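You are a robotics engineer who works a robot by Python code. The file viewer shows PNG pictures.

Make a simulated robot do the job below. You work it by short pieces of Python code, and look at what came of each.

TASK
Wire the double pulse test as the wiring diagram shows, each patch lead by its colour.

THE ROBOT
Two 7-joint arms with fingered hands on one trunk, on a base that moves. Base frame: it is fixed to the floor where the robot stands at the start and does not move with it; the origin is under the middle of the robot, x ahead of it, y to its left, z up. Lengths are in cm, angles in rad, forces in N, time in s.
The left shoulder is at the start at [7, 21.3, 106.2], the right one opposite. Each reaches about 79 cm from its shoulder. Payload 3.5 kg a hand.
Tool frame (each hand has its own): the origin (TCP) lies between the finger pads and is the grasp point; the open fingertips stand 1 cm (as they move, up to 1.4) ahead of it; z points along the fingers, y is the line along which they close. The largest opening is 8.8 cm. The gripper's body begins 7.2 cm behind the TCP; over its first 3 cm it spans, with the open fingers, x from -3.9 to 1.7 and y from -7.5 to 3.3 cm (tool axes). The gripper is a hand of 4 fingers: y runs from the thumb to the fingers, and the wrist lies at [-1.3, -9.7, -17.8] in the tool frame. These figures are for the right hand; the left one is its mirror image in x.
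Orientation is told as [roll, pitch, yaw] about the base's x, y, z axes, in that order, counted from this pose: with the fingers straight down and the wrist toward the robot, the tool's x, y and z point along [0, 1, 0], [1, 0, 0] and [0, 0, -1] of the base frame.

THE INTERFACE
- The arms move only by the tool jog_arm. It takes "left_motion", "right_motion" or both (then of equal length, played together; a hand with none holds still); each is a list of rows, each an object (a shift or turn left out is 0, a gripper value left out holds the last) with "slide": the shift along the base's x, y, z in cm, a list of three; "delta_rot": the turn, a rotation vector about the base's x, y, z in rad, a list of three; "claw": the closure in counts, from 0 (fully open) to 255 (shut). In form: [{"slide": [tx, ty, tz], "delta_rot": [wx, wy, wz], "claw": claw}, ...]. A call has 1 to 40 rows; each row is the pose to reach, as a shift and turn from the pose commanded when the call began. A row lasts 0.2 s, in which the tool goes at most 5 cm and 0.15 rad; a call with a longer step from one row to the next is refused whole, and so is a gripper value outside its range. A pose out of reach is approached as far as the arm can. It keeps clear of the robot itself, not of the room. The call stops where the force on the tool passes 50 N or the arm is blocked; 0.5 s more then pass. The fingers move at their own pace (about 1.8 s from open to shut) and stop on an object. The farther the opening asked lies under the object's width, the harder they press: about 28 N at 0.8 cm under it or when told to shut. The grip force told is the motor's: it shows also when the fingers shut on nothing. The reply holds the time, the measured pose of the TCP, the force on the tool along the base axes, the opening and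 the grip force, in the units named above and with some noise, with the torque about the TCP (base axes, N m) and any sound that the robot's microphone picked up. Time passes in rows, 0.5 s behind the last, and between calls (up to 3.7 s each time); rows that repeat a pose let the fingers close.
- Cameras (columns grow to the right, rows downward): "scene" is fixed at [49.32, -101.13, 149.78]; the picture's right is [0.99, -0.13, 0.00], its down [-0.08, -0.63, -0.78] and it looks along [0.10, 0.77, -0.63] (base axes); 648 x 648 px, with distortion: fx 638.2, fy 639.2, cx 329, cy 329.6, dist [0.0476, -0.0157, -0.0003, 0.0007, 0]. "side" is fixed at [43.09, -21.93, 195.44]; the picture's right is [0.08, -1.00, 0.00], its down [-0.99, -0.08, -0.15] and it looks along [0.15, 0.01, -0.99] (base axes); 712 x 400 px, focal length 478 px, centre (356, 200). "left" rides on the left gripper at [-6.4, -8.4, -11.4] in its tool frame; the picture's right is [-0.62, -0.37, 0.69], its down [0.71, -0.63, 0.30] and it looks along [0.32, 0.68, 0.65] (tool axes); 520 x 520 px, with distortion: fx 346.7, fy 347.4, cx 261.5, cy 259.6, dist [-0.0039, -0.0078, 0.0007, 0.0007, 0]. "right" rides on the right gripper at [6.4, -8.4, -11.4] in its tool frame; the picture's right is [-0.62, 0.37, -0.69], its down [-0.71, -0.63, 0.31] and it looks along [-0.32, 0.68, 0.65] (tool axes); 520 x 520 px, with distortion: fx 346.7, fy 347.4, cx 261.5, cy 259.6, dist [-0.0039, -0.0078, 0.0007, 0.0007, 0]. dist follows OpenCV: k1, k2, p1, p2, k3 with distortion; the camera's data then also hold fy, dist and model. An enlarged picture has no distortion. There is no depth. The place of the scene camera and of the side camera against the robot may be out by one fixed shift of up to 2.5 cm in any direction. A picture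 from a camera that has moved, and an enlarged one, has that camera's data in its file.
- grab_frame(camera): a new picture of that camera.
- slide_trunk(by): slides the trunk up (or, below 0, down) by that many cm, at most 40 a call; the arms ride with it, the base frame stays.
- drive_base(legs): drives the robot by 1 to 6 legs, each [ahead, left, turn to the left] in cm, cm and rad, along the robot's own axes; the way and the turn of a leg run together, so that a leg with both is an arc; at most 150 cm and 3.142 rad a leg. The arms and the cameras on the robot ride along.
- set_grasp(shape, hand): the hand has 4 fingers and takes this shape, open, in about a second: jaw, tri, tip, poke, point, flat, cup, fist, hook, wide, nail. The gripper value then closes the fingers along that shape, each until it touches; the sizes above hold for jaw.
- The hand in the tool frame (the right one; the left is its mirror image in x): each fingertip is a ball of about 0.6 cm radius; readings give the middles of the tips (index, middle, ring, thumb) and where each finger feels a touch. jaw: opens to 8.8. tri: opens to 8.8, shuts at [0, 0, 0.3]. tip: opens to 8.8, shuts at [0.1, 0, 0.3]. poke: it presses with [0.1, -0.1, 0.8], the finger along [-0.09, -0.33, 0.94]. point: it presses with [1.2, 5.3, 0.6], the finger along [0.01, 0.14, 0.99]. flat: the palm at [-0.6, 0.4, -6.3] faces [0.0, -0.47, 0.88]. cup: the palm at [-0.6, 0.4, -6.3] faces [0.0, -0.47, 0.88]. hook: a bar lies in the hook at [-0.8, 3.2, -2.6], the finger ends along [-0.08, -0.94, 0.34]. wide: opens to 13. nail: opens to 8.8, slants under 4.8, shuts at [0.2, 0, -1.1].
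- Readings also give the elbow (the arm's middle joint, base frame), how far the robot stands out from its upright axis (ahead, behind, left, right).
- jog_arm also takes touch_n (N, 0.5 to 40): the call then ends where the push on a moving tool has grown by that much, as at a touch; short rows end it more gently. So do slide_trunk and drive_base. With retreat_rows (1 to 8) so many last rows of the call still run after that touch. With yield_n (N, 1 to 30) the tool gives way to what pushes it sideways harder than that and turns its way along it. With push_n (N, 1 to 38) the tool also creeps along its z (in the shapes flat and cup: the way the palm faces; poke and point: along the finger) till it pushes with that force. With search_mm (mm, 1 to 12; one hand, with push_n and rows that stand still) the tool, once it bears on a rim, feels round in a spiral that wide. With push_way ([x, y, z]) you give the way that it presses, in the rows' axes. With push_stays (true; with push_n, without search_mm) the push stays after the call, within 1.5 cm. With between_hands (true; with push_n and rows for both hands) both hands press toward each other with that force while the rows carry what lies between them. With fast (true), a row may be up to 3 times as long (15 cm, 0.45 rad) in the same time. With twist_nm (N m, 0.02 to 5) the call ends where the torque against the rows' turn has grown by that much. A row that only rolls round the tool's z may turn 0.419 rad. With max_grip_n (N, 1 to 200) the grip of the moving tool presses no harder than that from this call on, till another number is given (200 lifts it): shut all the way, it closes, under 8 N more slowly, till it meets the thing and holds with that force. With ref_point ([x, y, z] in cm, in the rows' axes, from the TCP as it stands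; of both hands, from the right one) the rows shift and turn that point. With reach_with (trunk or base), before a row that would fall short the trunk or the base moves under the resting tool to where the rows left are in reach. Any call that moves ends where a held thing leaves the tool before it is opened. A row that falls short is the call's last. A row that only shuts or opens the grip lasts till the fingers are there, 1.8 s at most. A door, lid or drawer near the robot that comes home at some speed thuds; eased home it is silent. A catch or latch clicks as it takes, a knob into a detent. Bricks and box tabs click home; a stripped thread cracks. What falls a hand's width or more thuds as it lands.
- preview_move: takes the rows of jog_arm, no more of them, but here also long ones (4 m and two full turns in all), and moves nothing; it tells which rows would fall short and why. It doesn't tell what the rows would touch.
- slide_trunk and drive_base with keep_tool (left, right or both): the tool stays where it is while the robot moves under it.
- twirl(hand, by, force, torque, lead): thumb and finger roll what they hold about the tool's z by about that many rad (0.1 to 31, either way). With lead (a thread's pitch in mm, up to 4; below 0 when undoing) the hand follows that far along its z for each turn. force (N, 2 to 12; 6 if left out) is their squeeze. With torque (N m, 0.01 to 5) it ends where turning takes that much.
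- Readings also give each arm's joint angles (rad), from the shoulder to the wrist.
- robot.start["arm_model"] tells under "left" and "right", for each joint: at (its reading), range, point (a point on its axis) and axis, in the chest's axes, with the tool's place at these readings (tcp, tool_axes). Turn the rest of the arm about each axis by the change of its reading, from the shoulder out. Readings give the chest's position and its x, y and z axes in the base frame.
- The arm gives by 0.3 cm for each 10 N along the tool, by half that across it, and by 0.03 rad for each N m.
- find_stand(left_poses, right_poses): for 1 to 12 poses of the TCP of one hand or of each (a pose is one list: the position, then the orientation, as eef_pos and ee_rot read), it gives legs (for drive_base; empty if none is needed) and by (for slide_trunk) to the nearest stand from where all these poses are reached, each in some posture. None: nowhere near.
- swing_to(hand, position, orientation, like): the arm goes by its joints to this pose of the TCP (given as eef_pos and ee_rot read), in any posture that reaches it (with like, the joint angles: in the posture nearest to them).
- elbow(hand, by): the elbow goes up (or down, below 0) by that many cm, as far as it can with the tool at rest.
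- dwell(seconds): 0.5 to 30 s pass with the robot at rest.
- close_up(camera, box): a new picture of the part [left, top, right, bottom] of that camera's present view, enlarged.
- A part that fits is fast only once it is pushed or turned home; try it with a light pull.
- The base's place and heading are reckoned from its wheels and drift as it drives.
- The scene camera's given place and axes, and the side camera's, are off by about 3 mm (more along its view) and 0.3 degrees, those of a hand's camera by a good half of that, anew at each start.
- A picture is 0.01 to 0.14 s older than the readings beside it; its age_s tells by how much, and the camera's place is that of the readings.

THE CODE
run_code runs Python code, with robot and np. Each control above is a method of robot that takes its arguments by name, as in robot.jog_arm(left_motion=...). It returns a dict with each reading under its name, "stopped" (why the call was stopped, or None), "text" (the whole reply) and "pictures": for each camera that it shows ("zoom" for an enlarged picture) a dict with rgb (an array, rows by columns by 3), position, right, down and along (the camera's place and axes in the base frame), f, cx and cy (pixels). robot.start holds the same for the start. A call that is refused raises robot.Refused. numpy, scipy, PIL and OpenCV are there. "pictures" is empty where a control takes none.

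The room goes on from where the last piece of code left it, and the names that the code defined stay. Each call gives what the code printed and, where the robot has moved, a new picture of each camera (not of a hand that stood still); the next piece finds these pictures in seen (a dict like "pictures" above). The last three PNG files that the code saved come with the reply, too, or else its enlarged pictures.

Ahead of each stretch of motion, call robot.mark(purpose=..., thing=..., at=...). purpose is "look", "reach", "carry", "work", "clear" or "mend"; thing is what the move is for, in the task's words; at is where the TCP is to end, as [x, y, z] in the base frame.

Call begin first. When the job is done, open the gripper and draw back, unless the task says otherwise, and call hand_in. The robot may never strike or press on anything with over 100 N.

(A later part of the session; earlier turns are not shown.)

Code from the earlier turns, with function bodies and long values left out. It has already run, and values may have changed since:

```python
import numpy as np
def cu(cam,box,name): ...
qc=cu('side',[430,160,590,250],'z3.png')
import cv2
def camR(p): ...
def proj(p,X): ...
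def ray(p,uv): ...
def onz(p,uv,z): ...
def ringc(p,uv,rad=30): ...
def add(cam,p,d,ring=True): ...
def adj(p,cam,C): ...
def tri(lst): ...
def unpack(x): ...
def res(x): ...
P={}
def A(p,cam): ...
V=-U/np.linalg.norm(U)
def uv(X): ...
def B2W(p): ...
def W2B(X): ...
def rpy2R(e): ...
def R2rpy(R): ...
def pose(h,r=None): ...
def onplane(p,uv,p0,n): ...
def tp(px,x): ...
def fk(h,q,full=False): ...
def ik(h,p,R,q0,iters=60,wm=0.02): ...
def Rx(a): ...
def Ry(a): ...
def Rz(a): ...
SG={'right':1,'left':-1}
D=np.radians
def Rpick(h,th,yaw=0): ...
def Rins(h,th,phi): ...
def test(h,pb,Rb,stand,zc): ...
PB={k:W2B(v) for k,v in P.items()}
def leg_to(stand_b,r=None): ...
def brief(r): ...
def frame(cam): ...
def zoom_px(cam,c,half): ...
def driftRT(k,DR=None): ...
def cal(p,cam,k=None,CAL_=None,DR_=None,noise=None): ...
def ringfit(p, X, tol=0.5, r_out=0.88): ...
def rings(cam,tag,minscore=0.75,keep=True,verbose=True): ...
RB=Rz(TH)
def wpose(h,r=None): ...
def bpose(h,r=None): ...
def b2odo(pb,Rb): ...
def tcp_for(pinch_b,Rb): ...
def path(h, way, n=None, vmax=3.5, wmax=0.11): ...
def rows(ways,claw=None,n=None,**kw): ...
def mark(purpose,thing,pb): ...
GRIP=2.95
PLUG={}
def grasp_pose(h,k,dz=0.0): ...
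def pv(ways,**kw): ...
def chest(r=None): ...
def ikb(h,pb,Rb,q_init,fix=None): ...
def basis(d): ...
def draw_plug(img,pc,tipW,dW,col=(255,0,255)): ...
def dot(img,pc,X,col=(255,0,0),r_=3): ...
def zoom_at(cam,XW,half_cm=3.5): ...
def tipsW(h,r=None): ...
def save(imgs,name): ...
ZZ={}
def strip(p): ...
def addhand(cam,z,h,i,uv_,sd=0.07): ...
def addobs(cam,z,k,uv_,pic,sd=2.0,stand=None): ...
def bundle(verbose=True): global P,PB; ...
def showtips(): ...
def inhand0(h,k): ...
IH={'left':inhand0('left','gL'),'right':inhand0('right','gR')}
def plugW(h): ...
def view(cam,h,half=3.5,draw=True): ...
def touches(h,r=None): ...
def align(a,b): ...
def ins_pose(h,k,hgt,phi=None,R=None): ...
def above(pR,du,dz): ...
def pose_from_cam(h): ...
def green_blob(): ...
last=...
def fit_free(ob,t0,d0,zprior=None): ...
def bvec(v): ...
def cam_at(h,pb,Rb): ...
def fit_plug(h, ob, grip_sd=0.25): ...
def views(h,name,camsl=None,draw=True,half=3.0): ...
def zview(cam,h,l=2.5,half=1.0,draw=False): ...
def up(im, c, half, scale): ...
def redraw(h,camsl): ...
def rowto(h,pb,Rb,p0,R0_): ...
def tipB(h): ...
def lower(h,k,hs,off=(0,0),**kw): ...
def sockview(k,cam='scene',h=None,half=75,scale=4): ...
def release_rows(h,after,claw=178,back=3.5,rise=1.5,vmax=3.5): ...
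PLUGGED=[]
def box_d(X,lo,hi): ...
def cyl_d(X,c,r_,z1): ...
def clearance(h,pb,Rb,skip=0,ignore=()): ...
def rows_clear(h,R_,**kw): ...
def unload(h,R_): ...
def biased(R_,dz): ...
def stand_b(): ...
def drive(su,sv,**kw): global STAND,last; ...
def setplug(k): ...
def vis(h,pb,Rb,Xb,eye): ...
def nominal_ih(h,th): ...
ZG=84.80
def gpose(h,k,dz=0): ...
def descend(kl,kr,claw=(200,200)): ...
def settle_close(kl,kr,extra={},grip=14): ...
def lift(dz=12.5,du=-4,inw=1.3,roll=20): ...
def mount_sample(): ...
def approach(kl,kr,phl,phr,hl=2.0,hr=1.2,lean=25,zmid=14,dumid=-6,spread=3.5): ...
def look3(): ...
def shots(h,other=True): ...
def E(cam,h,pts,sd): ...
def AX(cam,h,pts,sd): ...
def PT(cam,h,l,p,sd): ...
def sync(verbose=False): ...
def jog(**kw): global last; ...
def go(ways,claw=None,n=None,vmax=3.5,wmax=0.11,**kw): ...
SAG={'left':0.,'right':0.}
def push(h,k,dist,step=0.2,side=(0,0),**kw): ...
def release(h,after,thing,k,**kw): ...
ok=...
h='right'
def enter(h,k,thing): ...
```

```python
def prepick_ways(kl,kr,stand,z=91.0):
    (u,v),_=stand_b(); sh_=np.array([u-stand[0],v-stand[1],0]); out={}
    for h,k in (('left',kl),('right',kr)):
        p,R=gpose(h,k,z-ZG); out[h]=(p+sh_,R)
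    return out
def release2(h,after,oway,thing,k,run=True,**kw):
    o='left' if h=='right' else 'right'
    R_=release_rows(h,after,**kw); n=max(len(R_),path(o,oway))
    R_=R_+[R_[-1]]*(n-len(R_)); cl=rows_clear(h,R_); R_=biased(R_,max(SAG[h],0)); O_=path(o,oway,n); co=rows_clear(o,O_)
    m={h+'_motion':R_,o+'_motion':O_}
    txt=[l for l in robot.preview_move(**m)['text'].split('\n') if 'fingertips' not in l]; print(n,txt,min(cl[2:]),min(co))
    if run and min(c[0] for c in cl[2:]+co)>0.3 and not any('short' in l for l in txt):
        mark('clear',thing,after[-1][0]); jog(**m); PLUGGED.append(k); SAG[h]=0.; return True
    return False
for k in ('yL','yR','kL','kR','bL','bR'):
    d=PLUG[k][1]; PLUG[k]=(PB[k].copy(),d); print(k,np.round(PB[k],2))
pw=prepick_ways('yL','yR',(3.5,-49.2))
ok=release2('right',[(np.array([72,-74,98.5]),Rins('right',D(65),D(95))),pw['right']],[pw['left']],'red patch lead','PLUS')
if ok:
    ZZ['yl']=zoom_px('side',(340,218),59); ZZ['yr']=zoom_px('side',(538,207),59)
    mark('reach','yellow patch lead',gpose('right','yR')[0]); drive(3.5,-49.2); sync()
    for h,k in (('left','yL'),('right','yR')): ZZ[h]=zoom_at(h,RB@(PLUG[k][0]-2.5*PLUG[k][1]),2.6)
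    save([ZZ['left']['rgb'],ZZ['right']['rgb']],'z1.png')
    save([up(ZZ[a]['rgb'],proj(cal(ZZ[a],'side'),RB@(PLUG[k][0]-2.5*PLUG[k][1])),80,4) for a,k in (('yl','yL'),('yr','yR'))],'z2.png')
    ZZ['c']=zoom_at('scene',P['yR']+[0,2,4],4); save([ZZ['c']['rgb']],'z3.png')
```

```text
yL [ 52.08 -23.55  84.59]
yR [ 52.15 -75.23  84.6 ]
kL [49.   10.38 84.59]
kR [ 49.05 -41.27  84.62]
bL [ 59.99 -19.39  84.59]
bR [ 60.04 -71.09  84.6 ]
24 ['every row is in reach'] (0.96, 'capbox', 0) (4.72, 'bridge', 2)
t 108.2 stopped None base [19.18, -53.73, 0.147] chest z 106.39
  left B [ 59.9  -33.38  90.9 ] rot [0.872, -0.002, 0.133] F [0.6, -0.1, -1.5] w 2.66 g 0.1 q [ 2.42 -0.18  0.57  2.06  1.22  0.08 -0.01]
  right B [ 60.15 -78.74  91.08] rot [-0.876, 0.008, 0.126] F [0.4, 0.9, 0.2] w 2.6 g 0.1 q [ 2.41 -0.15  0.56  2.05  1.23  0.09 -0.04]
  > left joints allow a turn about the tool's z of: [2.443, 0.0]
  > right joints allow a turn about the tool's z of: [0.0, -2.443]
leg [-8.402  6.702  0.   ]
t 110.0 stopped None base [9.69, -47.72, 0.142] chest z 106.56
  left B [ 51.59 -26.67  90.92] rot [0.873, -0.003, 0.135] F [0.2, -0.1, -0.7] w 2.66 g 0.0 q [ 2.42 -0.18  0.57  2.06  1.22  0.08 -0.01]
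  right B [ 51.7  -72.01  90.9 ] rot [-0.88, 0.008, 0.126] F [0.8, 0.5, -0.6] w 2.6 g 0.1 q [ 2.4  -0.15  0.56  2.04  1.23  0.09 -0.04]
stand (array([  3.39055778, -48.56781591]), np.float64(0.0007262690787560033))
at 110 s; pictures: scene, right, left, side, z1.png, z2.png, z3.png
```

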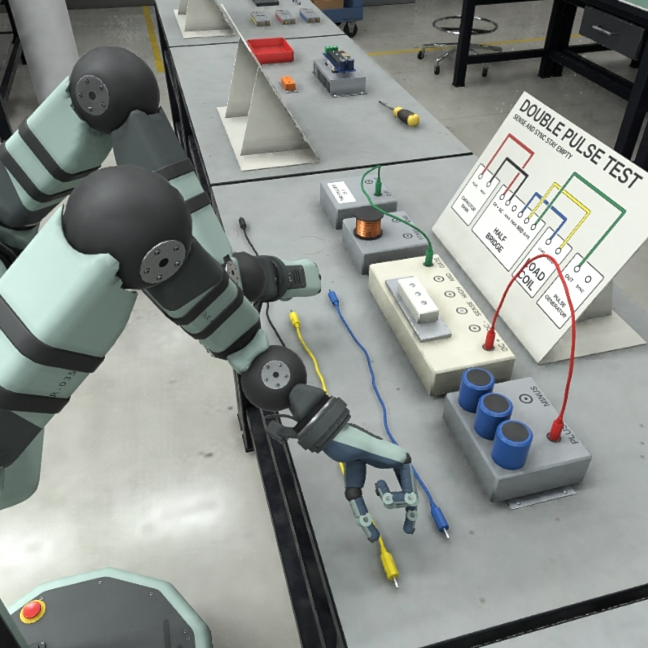

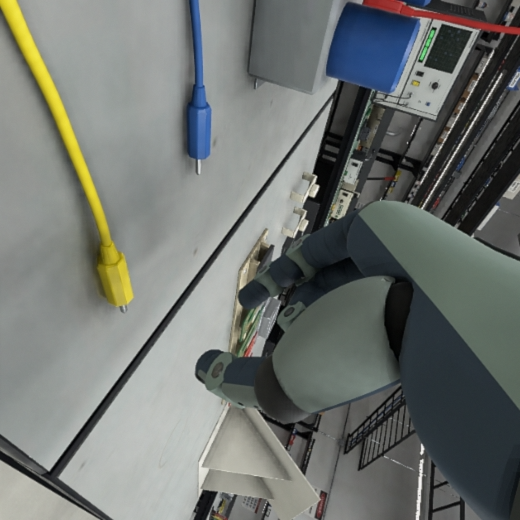

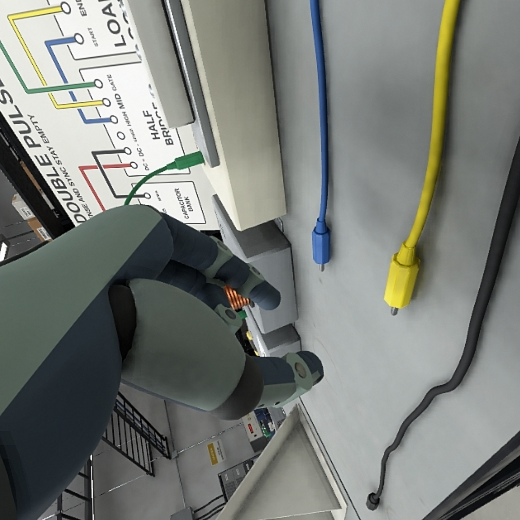

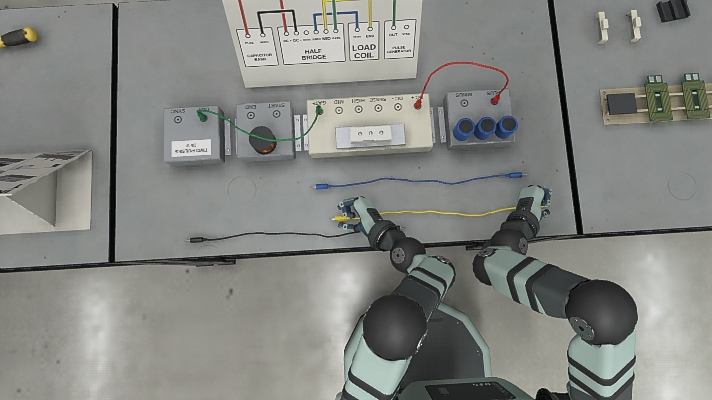

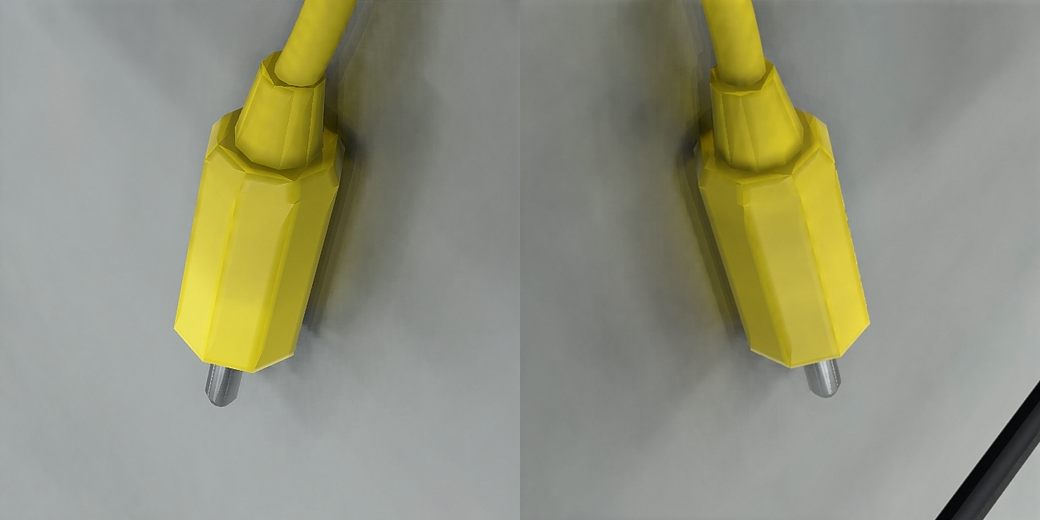

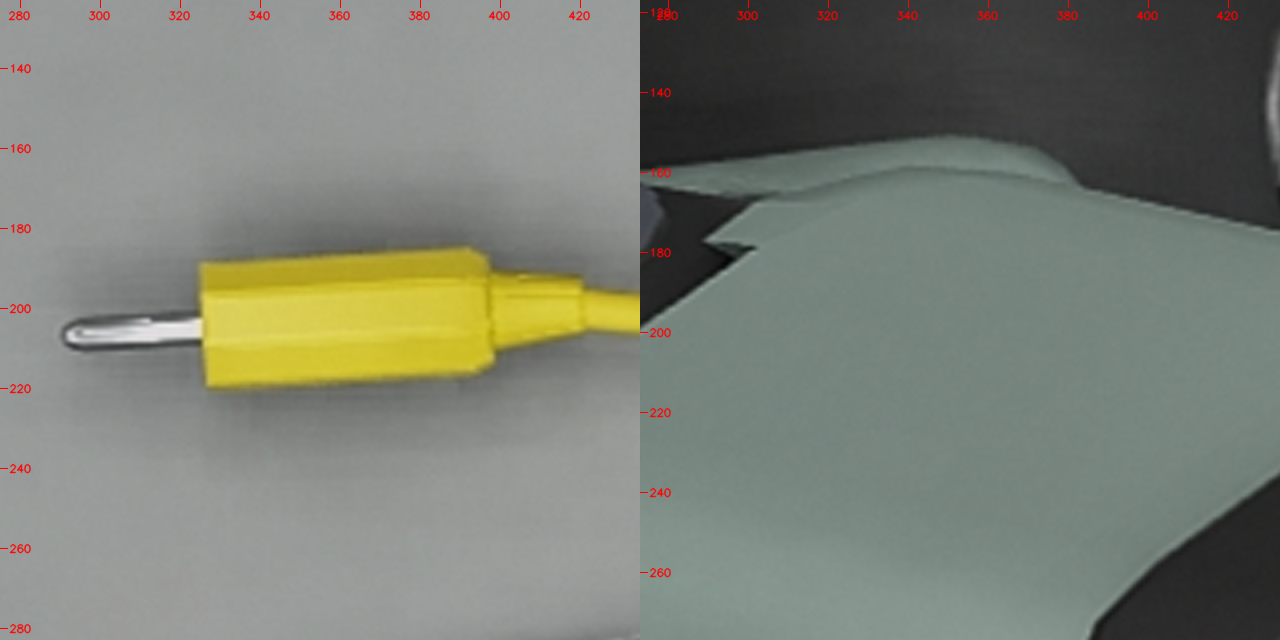

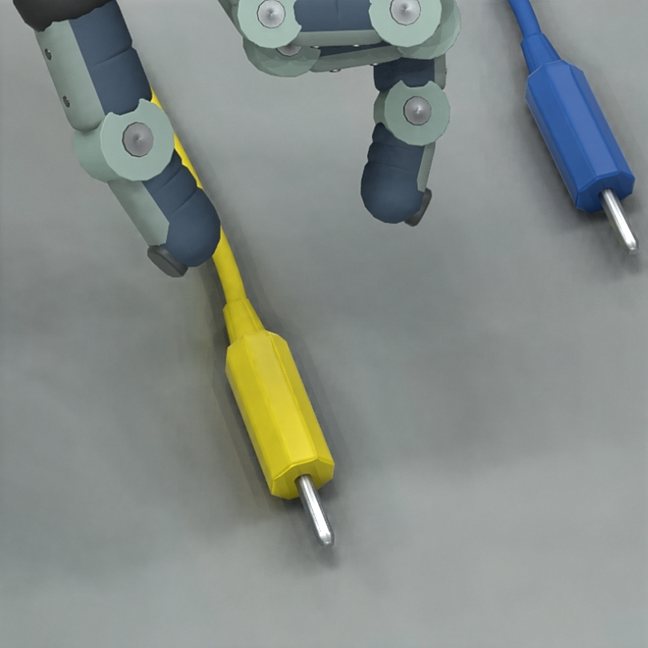

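```python
addobs('left',ZZ['left'],'yL',(220,397),'left11',3); addobs('left',ZZ['left'],'yLe',(294,69),'left11',3)
addobs('right',ZZ['right'],'yR',(305,388),'right11',3); addobs('right',ZZ['right'],'yRe',(222,74),'right11',3)
addobs('side',ZZ['yl'],'yL',(290.5,206.5),'side0',1,0); addobs('side',ZZ['yl'],'yLe',(421,199),'side0',1,0); addobs('side',qc,'yRe',(432,210),'side0',1,0)
addobs('scene',ZZ['c'],'yR',(328,543),'scene0',2,0); addobs('scene',ZZ['c'],'yRe',(235,305),'scene0',2.5,0)
addhand('scene',ZZ['c'],'right',3,(187,234)); addhand('scene',ZZ['c'],'right',0,(393,191))
P['yLe']=P['yL']-5*V; P['yRe']=P['yR']+5*V
bundle(); setplug('yL'); setplug('yR')
ims=[]
for h,k in (('left','yL'),('right','yR')):
    im=ZZ[h]['rgb'].copy(); draw_plug(im,cal(ZZ[h],h),RB@PLUG[k][0],RB@PLUG[k][1]); ims.append(im)
save(ims,'z3.png')
ZG=84.76
def descend(kl,kr,claw=(195,195),stop=0.15):
    ways={'left':[gpose('left',kl,2.5),gpose('left',kl,stop)],'right':[gpose('right',kr,2.5),gpose('right',kr,stop)]}
    m=rows(ways,dict(left=claw[0],right=claw[1]),n=7)
    txt=[l for l in robot.preview_move(**m)['text'].split('\n') if 'fingertips' not in l]; print(txt)
    for h in SG: print(h,min(rows_clear(h,m[h+'_motion'],skip=2)))
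    if any('short' in l for l in txt): return
    jog(**m,touch_n=5); showtips()
    for h,k in (('left',kl),('right',kr)): print(k,np.round(PLUG[k][0]-GRIP*PLUG[k][1],2))
    ims=[]
    for h,k in (('left',kl),('right',kr)):
        IH[h]=inhand0(h,k); ims.append(view(h,h,3.0))
    save(ims,'z1.png'); save([view('scene','right',3.0)],'z2.png')
descend('yL','yR')
```

```text
cost 40.2 n 140 drift [ 0.3703  0.2588 -0.0022] z sock 89.04 z plug 84.59 hand res [-0.3 -1.5 -0.3 -0.5  0.6 -0.2  0.5 -0.9  1.1 -0.3 -0.4  0.1 -0.1  0.9
  0.1  0.6  0.5 -0.9 -0.1 -1.8 -0.4 -0.7  0.8  1.2]
  right [ 9.730e-02 -4.520e-02  4.441e-01 -1.200e-03 -2.900e-03 -3.000e-04]
  left [ 0.1527 -0.0591  0.1363 -0.0029 -0.0015  0.0024]
yL [ 52.11 -23.55  84.58] [0.003 1.    0.   ] 5.07
yR [ 52.17 -75.21  84.58] [ 0.007 -1.     0.   ] 5.02
['every row is in reach']
right (1.23, 'table', 2)
left (1.23, 'table', 2)
t 113.0 stopped None base [9.69, -47.73, 0.142] chest z 106.56
  left B [ 51.42 -26.71  85.19] rot [0.872, -0.004, 0.142] F [-0.5, 0.3, 0.5] w 2.21 g 0.1 q [ 2.24 -0.26  0.5   2.    1.22  0.15  0.11]
  right B [ 51.85 -71.84  85.13] rot [-0.875, -0.003, 0.148] F [-0.1, 0.1, -1.8] w 2.03 g 0.2 q [ 2.24 -0.21  0.49  2.02  1.22  0.2   0.08]
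  > left joints allow a turn about the tool's z of: [2.443, 0.0]
  > right joints allow a turn about the tool's z of: [0.0, -2.618]
right index [ 53.7  -72.14  85.06] thumb [ 50.43 -72.05  85.01] mid [ 52.06 -72.1   85.03]
left index [ 53.59 -26.45  84.87] thumb [ 50.28 -26.53  85.  ] mid [ 51.94 -26.49  84.93]
yL [ 52.1  -26.5   84.58]
yR [ 52.15 -72.26  84.58]
at 113 s; pictures: scene, right, left, side, z3.png, z1.png, z2.png
```

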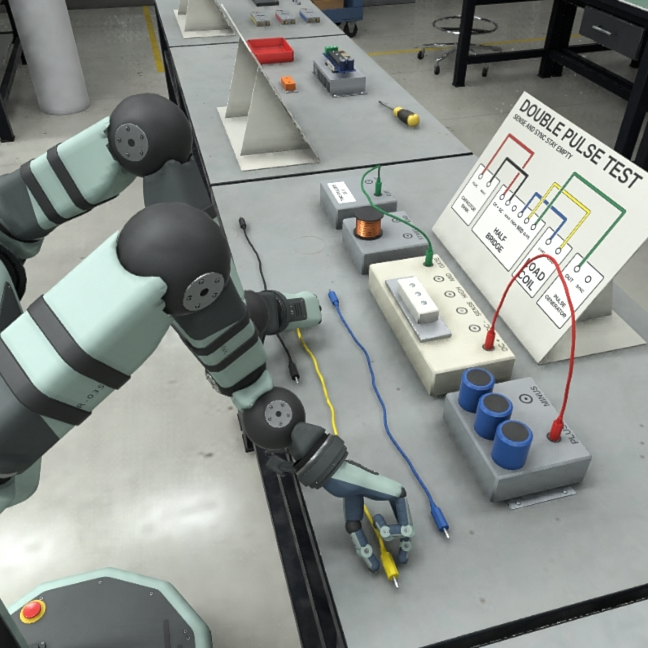

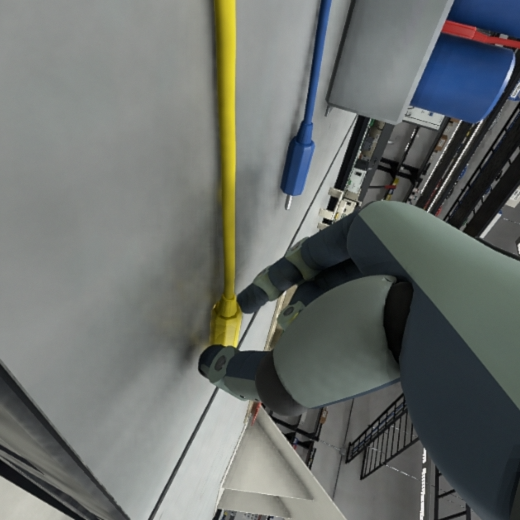

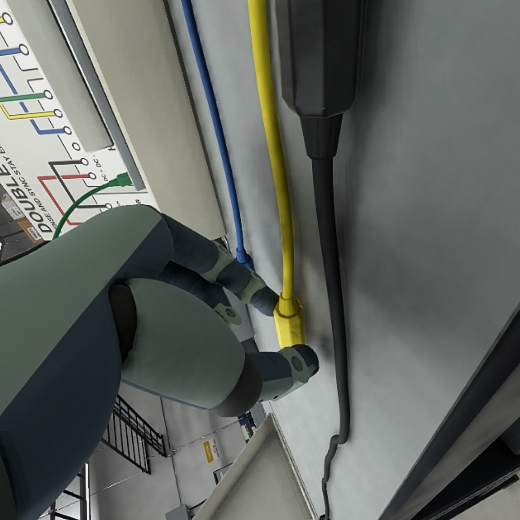

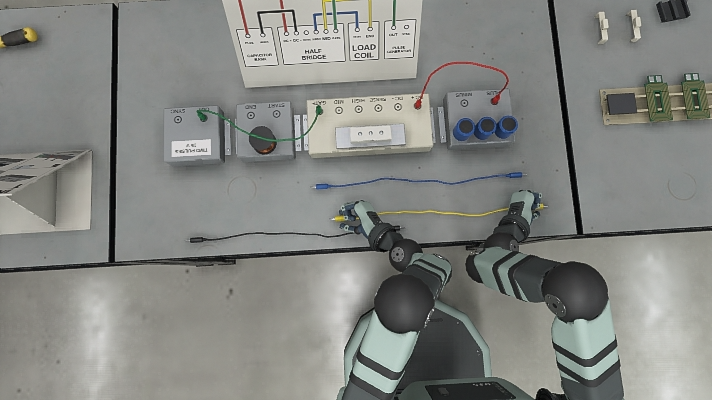

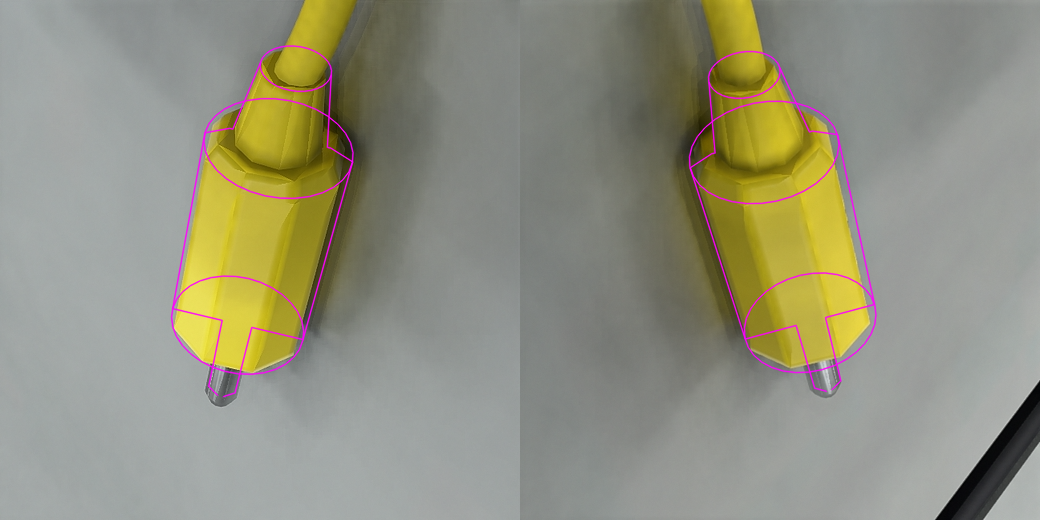

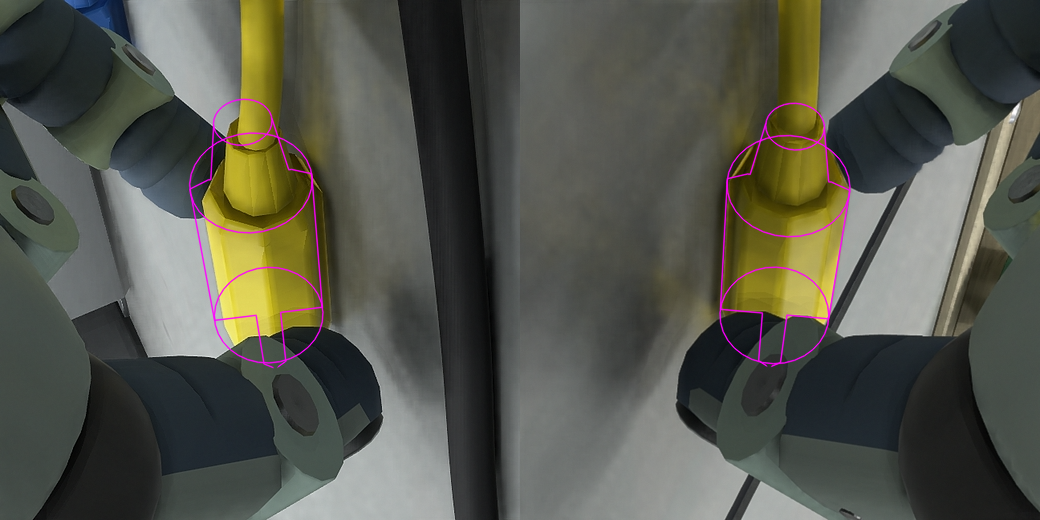

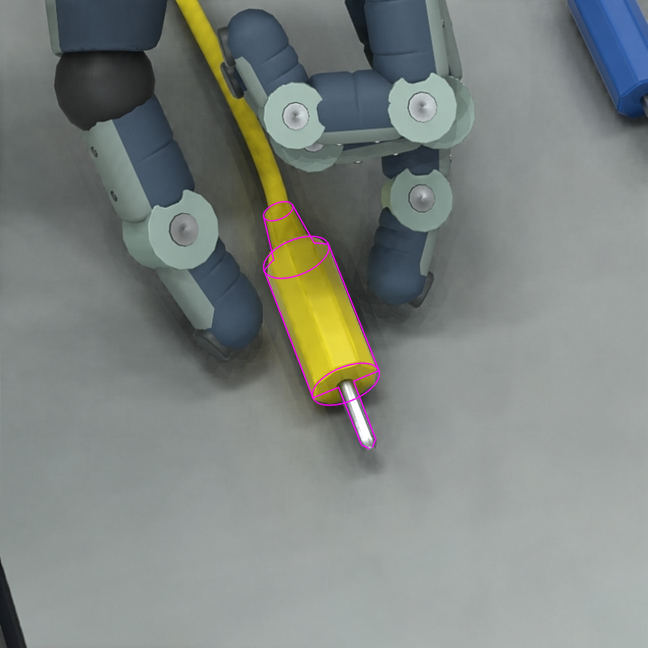

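```python
settle_close('yL','yR',{'left':[-0.08,0,-0.03],'right':[0,0,-0.03]})
def held(h):
    T=touches(h); return T is not None and T[0] is not None and T[3] is not None and 0.9<T[0][1]-T[3][1]<1.5 and last[h+'_grip_force']>10
if held('left') and held('right'):
    mark('carry','yellow patch lead',PB['MID']+[0,0,2]); lift(dz=14,du=0,inw=1.3,roll=22)
```

```text
left [ 0.1  -0.02 -0.23]
right [ 0.09 -0.2  -0.35]
t 115.4 stopped None base [9.69, -47.73, 0.142] chest z 106.56
  left B [ 51.47 -26.79  85.01] rot [0.872, -0.004, 0.142] F [0.0, -0.2, -0.1] w 0.88 g 14.1 q [ 2.23 -0.26  0.5   2.    1.22  0.16  0.11]
  right B [ 51.96 -72.25  84.92] rot [-0.878, -0.002, 0.148] F [-0.2, -0.1, 2.6] w 0.68 g 6.8 q [ 2.22 -0.21  0.48  2.01  1.22  0.21  0.08]
  > left_mean force: [0.1, 0.03, 0.1]
  > left_touch: [[-0.09, 0.61, 0.32], -, -, [0.03, -0.65, 0.18]]
  > right_mean force: [0.29, -0.12, 1.66]
  > right_touch: [[0.03, 0.78, 0.51], -, -, [-0.12, -0.44, 0.32]]
  > left joints allow a turn about the tool's z of: [2.443, 0.0]
  > right joints allow a turn about the tool's z of: [0.0, -2.618]
right index [ 53.17 -72.37  84.5 ] thumb [ 51.17 -72.24  84.76] mid [ 52.17 -72.31  84.63]
left index [ 52.88 -26.51  84.56] thumb [ 51.08 -26.58  84.73] mid [ 51.98 -26.55  84.64]
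left [-0.15, 0.9, 0.33] [-0.06, -0.9, 0.17] [1.77 0.13 2.58]
right [0.1, 1.05, 0.43] [-0.01, -0.95, 0.16] [-1.78  0.04  2.55]
at 115 s; pictures: scene, right, left, side, z1.png, z2.png, z3.png
```

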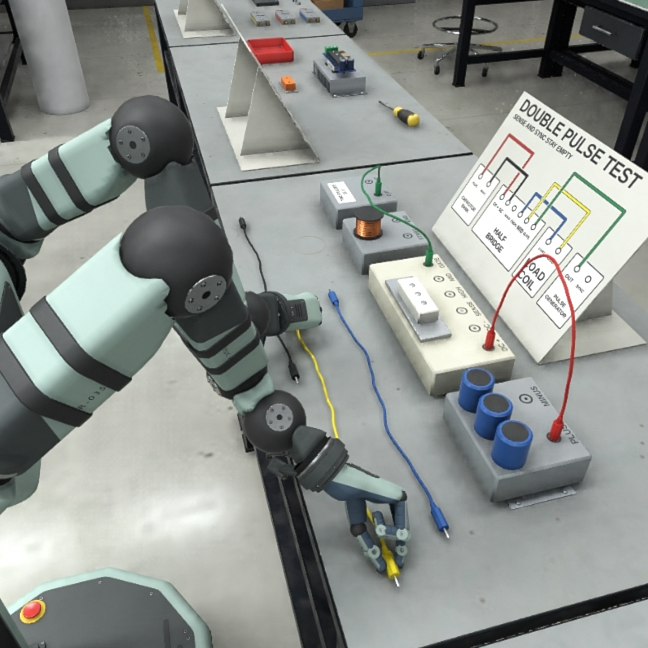

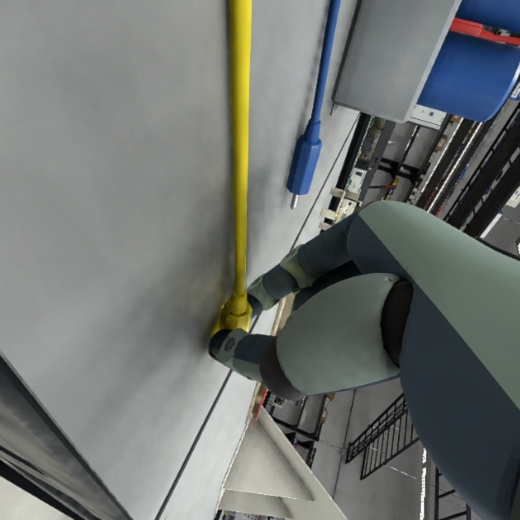

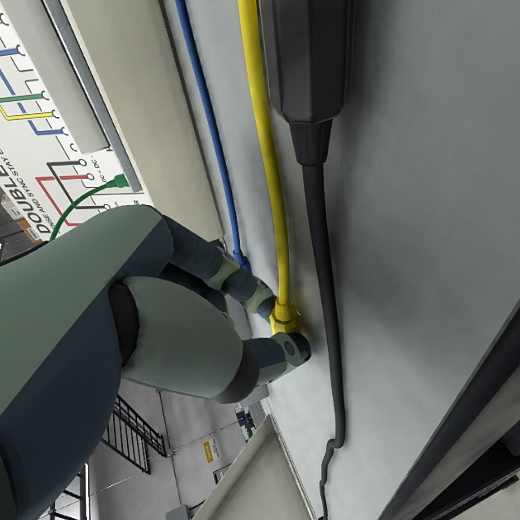

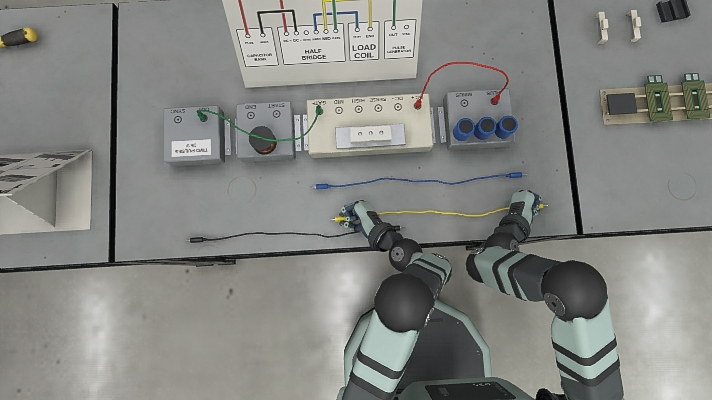

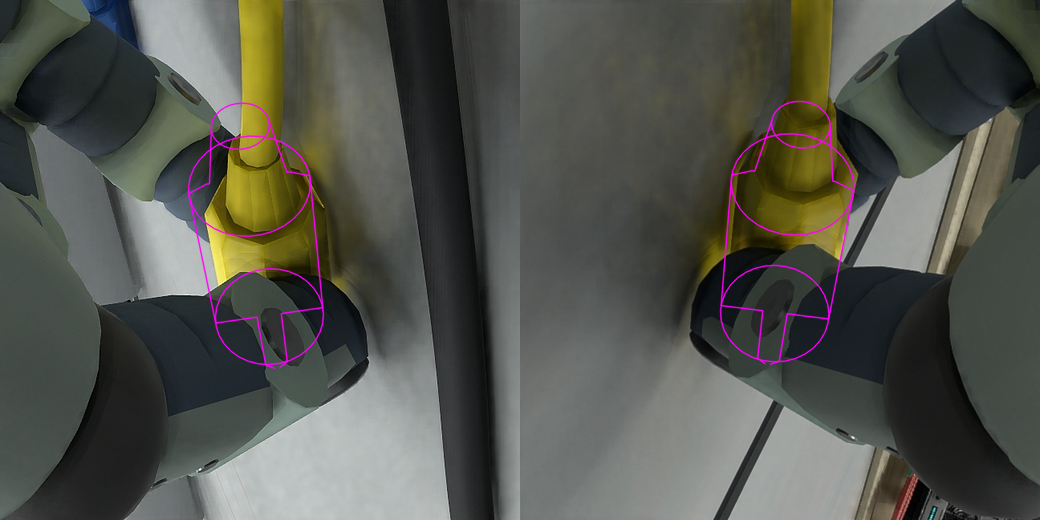

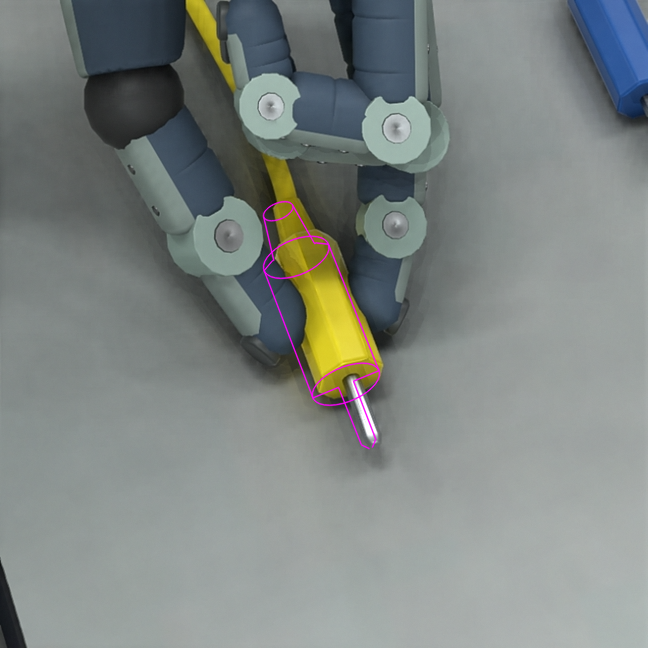

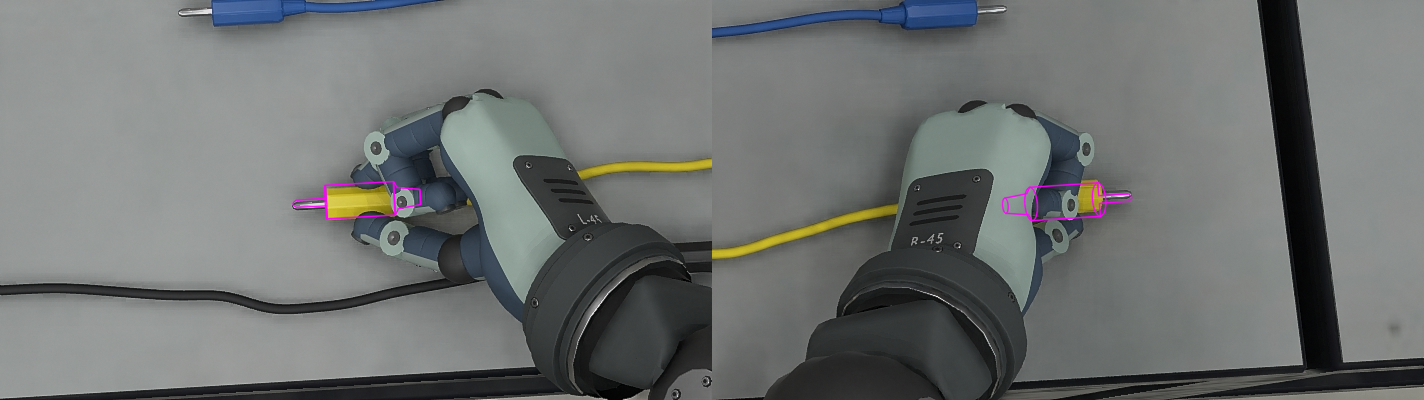

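```python
mark('carry','yellow patch lead',PB['MID']+[0,0,2]); lift(dz=14,du=0,inw=1.3,roll=22)
```

```text
9 ['every row is in reach']
t 117.6 stopped None base [9.69, -47.73, 0.142] chest z 106.44
  left B [ 51.69 -28.09  98.81] rot [0.492, -0.009, 0.139] F [0.6, -0.3, -0.2] w 0.87 g 13.7 q [ 2.71  0.17  0.66  2.08  1.04 -0.08 -0.18]
  right B [ 51.76 -70.93  98.79] rot [-0.485, -0.003, 0.151] F [0.1, 0.7, 0.3] w 0.68 g 6.0 q [ 2.71  0.23  0.63  2.09  1.04 -0.04 -0.24]
  > left_touch: [[-0.05, 0.61, 0.32], -, -, [-0.06, -0.58, 0.17]]
  > right_touch: [[-0.01, 0.7, 0.31], -, -, [-0.03, -0.52, 0.31]]
  > left joints allow a turn about the tool's z of: [2.967, -0.873]
  > right joints allow a turn about the tool's z of: [1.047, -2.967]
right [0.02, 0.96, 0.36] [-0.03, -1.02, 0.22]
left [-0.15, 0.9, 0.33] [-0.06, -0.9, 0.17]
at 118 s; pictures: scene, right, left, side, z1.png, z2.png, z3.png
```

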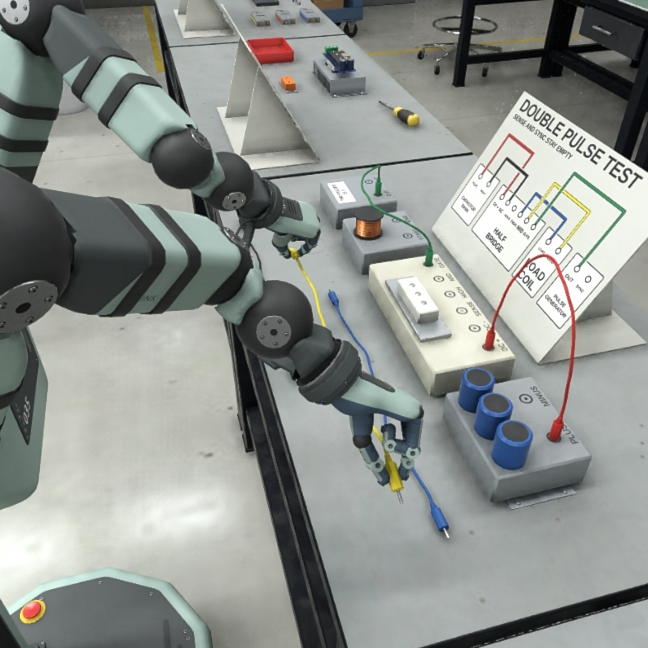

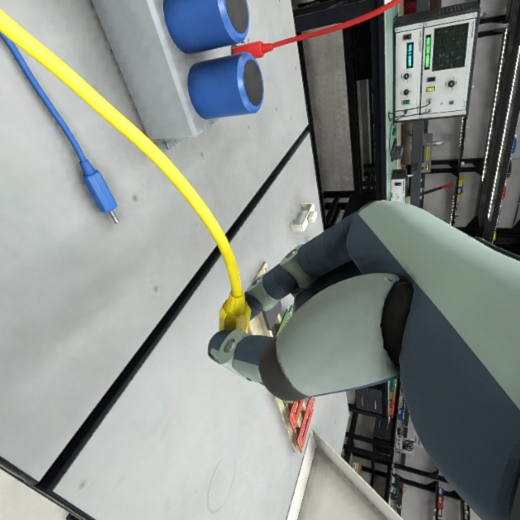

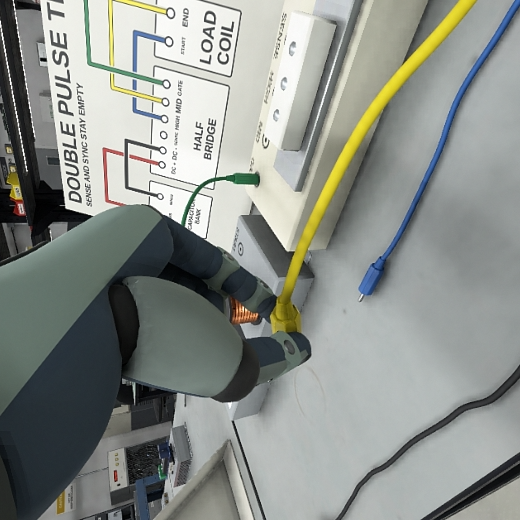

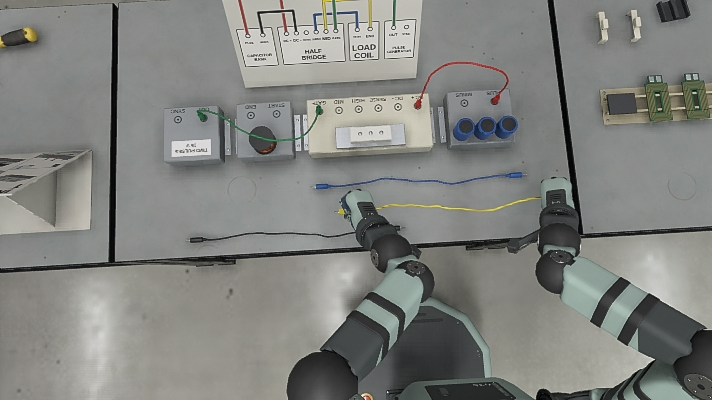

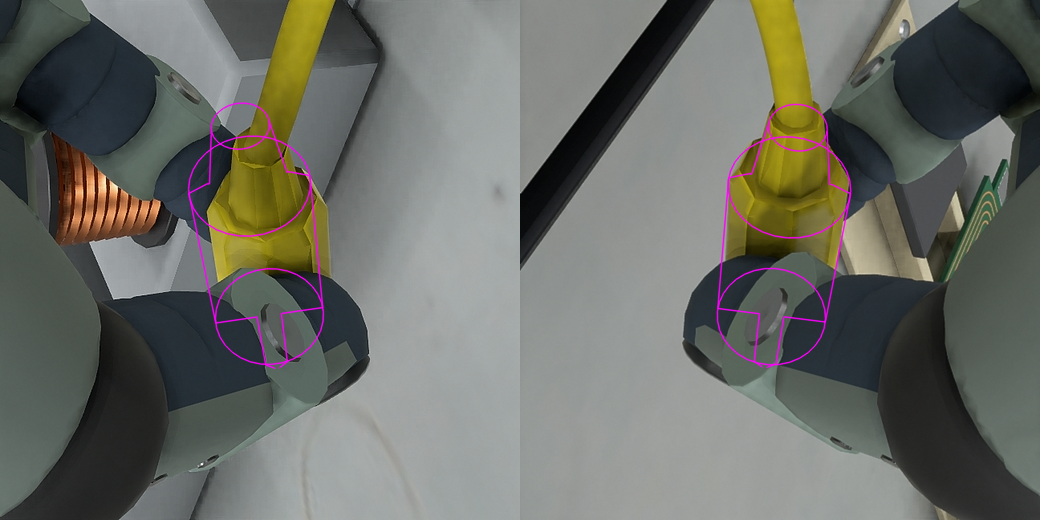

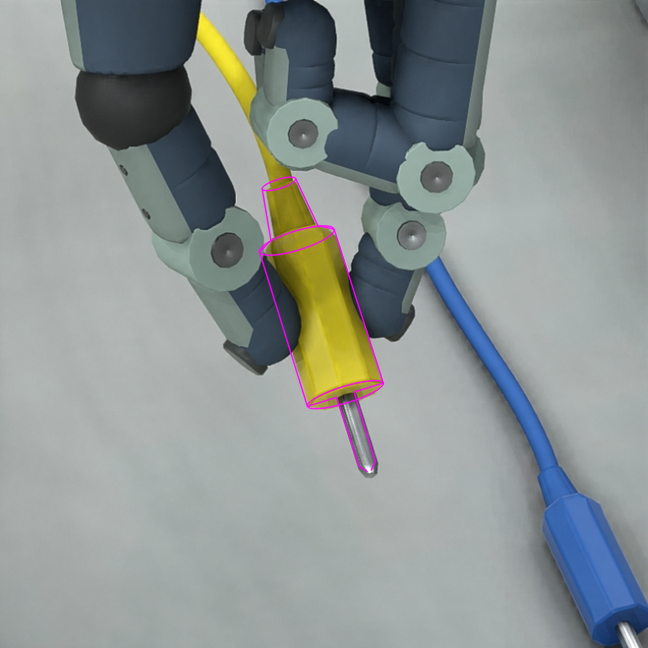

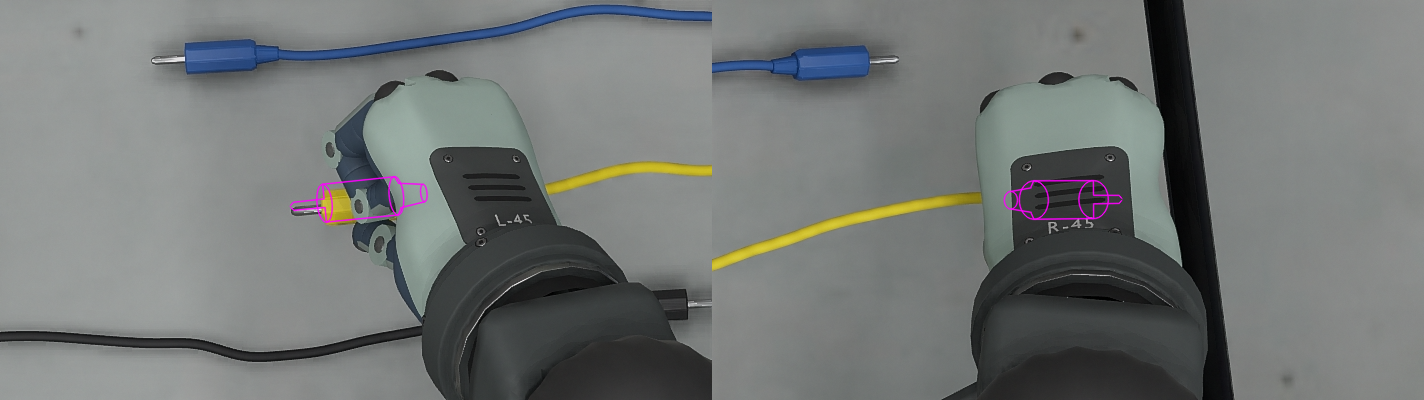

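```python
from scipy import ndimage as ndi
def cmask(im,col):
    hsv=cv2.cvtColor(im,cv2.COLOR_RGB2HSV); H_,S_,V_=[hsv[...,i].astype(int) for i in range(3)]
    return {'g':(H_>55)&(H_<85)&(S_>110)&(V_>40),'r':((H_<8)|(H_>172))&(S_>120)&(V_>50),'y':(H_>20)&(H_<36)&(S_>130)&(V_>90),'b':(H_>100)&(H_<118)&(S_>120)&(V_>60),'k':(V_<70)&(S_<60)}[col]
def cord3d(col,lo,hi,step=0.25):
    ctr=B2W((np.array(lo)+np.array(hi))/2); half=np.linalg.norm(np.array(hi)-np.array(lo))/2*0.8
    g=np.stack(np.meshgrid(*[np.arange(a,b,step) for a,b in zip(lo,hi)],indexing='ij'),-1).reshape(-1,3); W_=g@RB.T; ok=np.ones(len(g),bool); ims=[]
    for cam in ('scene','side'):
        z=zoom_at(cam,ctr,half); m=cmask(z['rgb'],col); px=np.round(proj(cal(z,cam),W_)).astype(int); Hh,Ww=m.shape
        ins=(px[:,0]>=0)&(px[:,0]<Ww)&(px[:,1]>=0)&(px[:,1]<Hh); v=np.zeros(len(g),bool); v[ins]=m[px[ins,1],px[ins,0]]; ok&=v; ims.append(z['rgb'])
    return g[ok],ims
G3,ims=cord3d('g',[64,-25,92.5],[82,7,108]); save(ims,'z1.png')
for v in np.arange(-24,7,2):
    s_=G3[(G3[:,1]>=v)&(G3[:,1]<v+2)]
    if len(s_): print(v,len(s_),np.round(np.median(s_,0),1),np.round(s_.min(0),1),np.round(s_.max(0),1))
R3,ims=cord3d('r',[72,-68,92.5],[92,-42,112]); save(ims,'z2.png')
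for v in np.arange(-68,-42,2):
    s_=R3[(R3[:,1]>=v)&(R3[:,1]<v+2)]
    if len(s_): print(v,len(s_),np.round(np.median(s_,0),1),np.round(s_.min(0),1),np.round(s_.max(0),1))
```

```text
-24 106 [ 75.5 -23.   95.2] [ 71.8 -23.5  92.5] [ 77.  -22.2  98.2]
-22 108 [ 67.8 -21.  103.5] [ 66. -22.  98.] [ 71.8 -20.2 107.8]
-20 52 [ 67.5 -19.   99.8] [ 65.8 -20.   99. ] [ 68.8 -18.2 106.5]
-18 87 [ 67.2 -17.  100.2] [ 66.  -18.   98.8] [ 68.  -16.2 105. ]
-16 84 [ 67.  -15.  100.8] [ 66.5 -16.   98.8] [ 68.  -14.2 103.5]
-14 94 [ 67.5 -13.1 100.2] [ 67.  -14.   98.8] [ 68.2 -12.2 102. ]
-12 109 [ 68.2 -11.   99.5] [ 67.8 -12.   97.2] [ 69.2 -10.2 101. ]
-10 91 [69.5 -9.  97.2] [ 68.5 -10.   94.5] [ 70.8  -8.2 100.5]
-8 90 [70.8 -7.1 95. ] [69.5 -8.  92.8] [ 72.   -6.2 100. ]
-6 39 [72.  -5.5 98.8] [70.8 -6.  92.5] [72.5 -4.2 99.5]
-4 179 [74.  -2.8 94.5] [72.5 -4.  92.5] [75.  -2.2 99.2]
-2 159 [75.  -1.5 95.2] [74.  -2.  92.5] [75.5 -0.2 98.5]
0 22 [75.5  0.8 96.8] [74.5  0.  96. ] [76.   1.8 97.2]
2 123 [76.   3.2 95.5] [74.2  2.  92.5] [76.8  3.8 96.2]
4 26 [76.8  4.2 93. ] [76.8  4.  92.5] [77.2  4.5 94.5]
-64 95 [ 77.  -63.2  97.5] [ 76.5 -63.8  92.5] [ 77.2 -62.2 103.8]
-62 68 [ 77.  -61.  105.2] [ 76.2 -62.  103.5] [ 77.8 -60.2 107.8]
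-60 250 [ 77.2 -58.9 107. ] [ 74.8 -60.  103. ] [ 79.5 -58.2 111.8]
-58 436 [ 78.2 -57.1 106.5] [ 75.  -58.  100.5] [ 81.5 -56.2 111.8]
-56 410 [ 79.9 -55.2 104.5] [ 76. -56.  95.] [ 84.2 -54.2 111. ]
-54 147 [ 83.8 -53.5  97. ] [ 77.5 -54.   92.5] [ 85.5 -52.2 109.5]
-52 25 [ 78.8 -51.  108. ] [ 78.2 -52.  107.2] [ 79.  -50.2 108.5]
-50 24 [ 79.  -49.1 106.5] [ 78.8 -50.  105.5] [ 79.  -48.2 107.2]
-48 49 [ 78.5 -46.8 102.5] [ 77.5 -48.   98.2] [ 79.  -46.2 105.2]
-46 71 [ 77. -46.  95.] [ 76.5 -46.   92.5] [ 77.8 -45.5  99.8]
at 118 s; pictures: z1.png, z2.png
```

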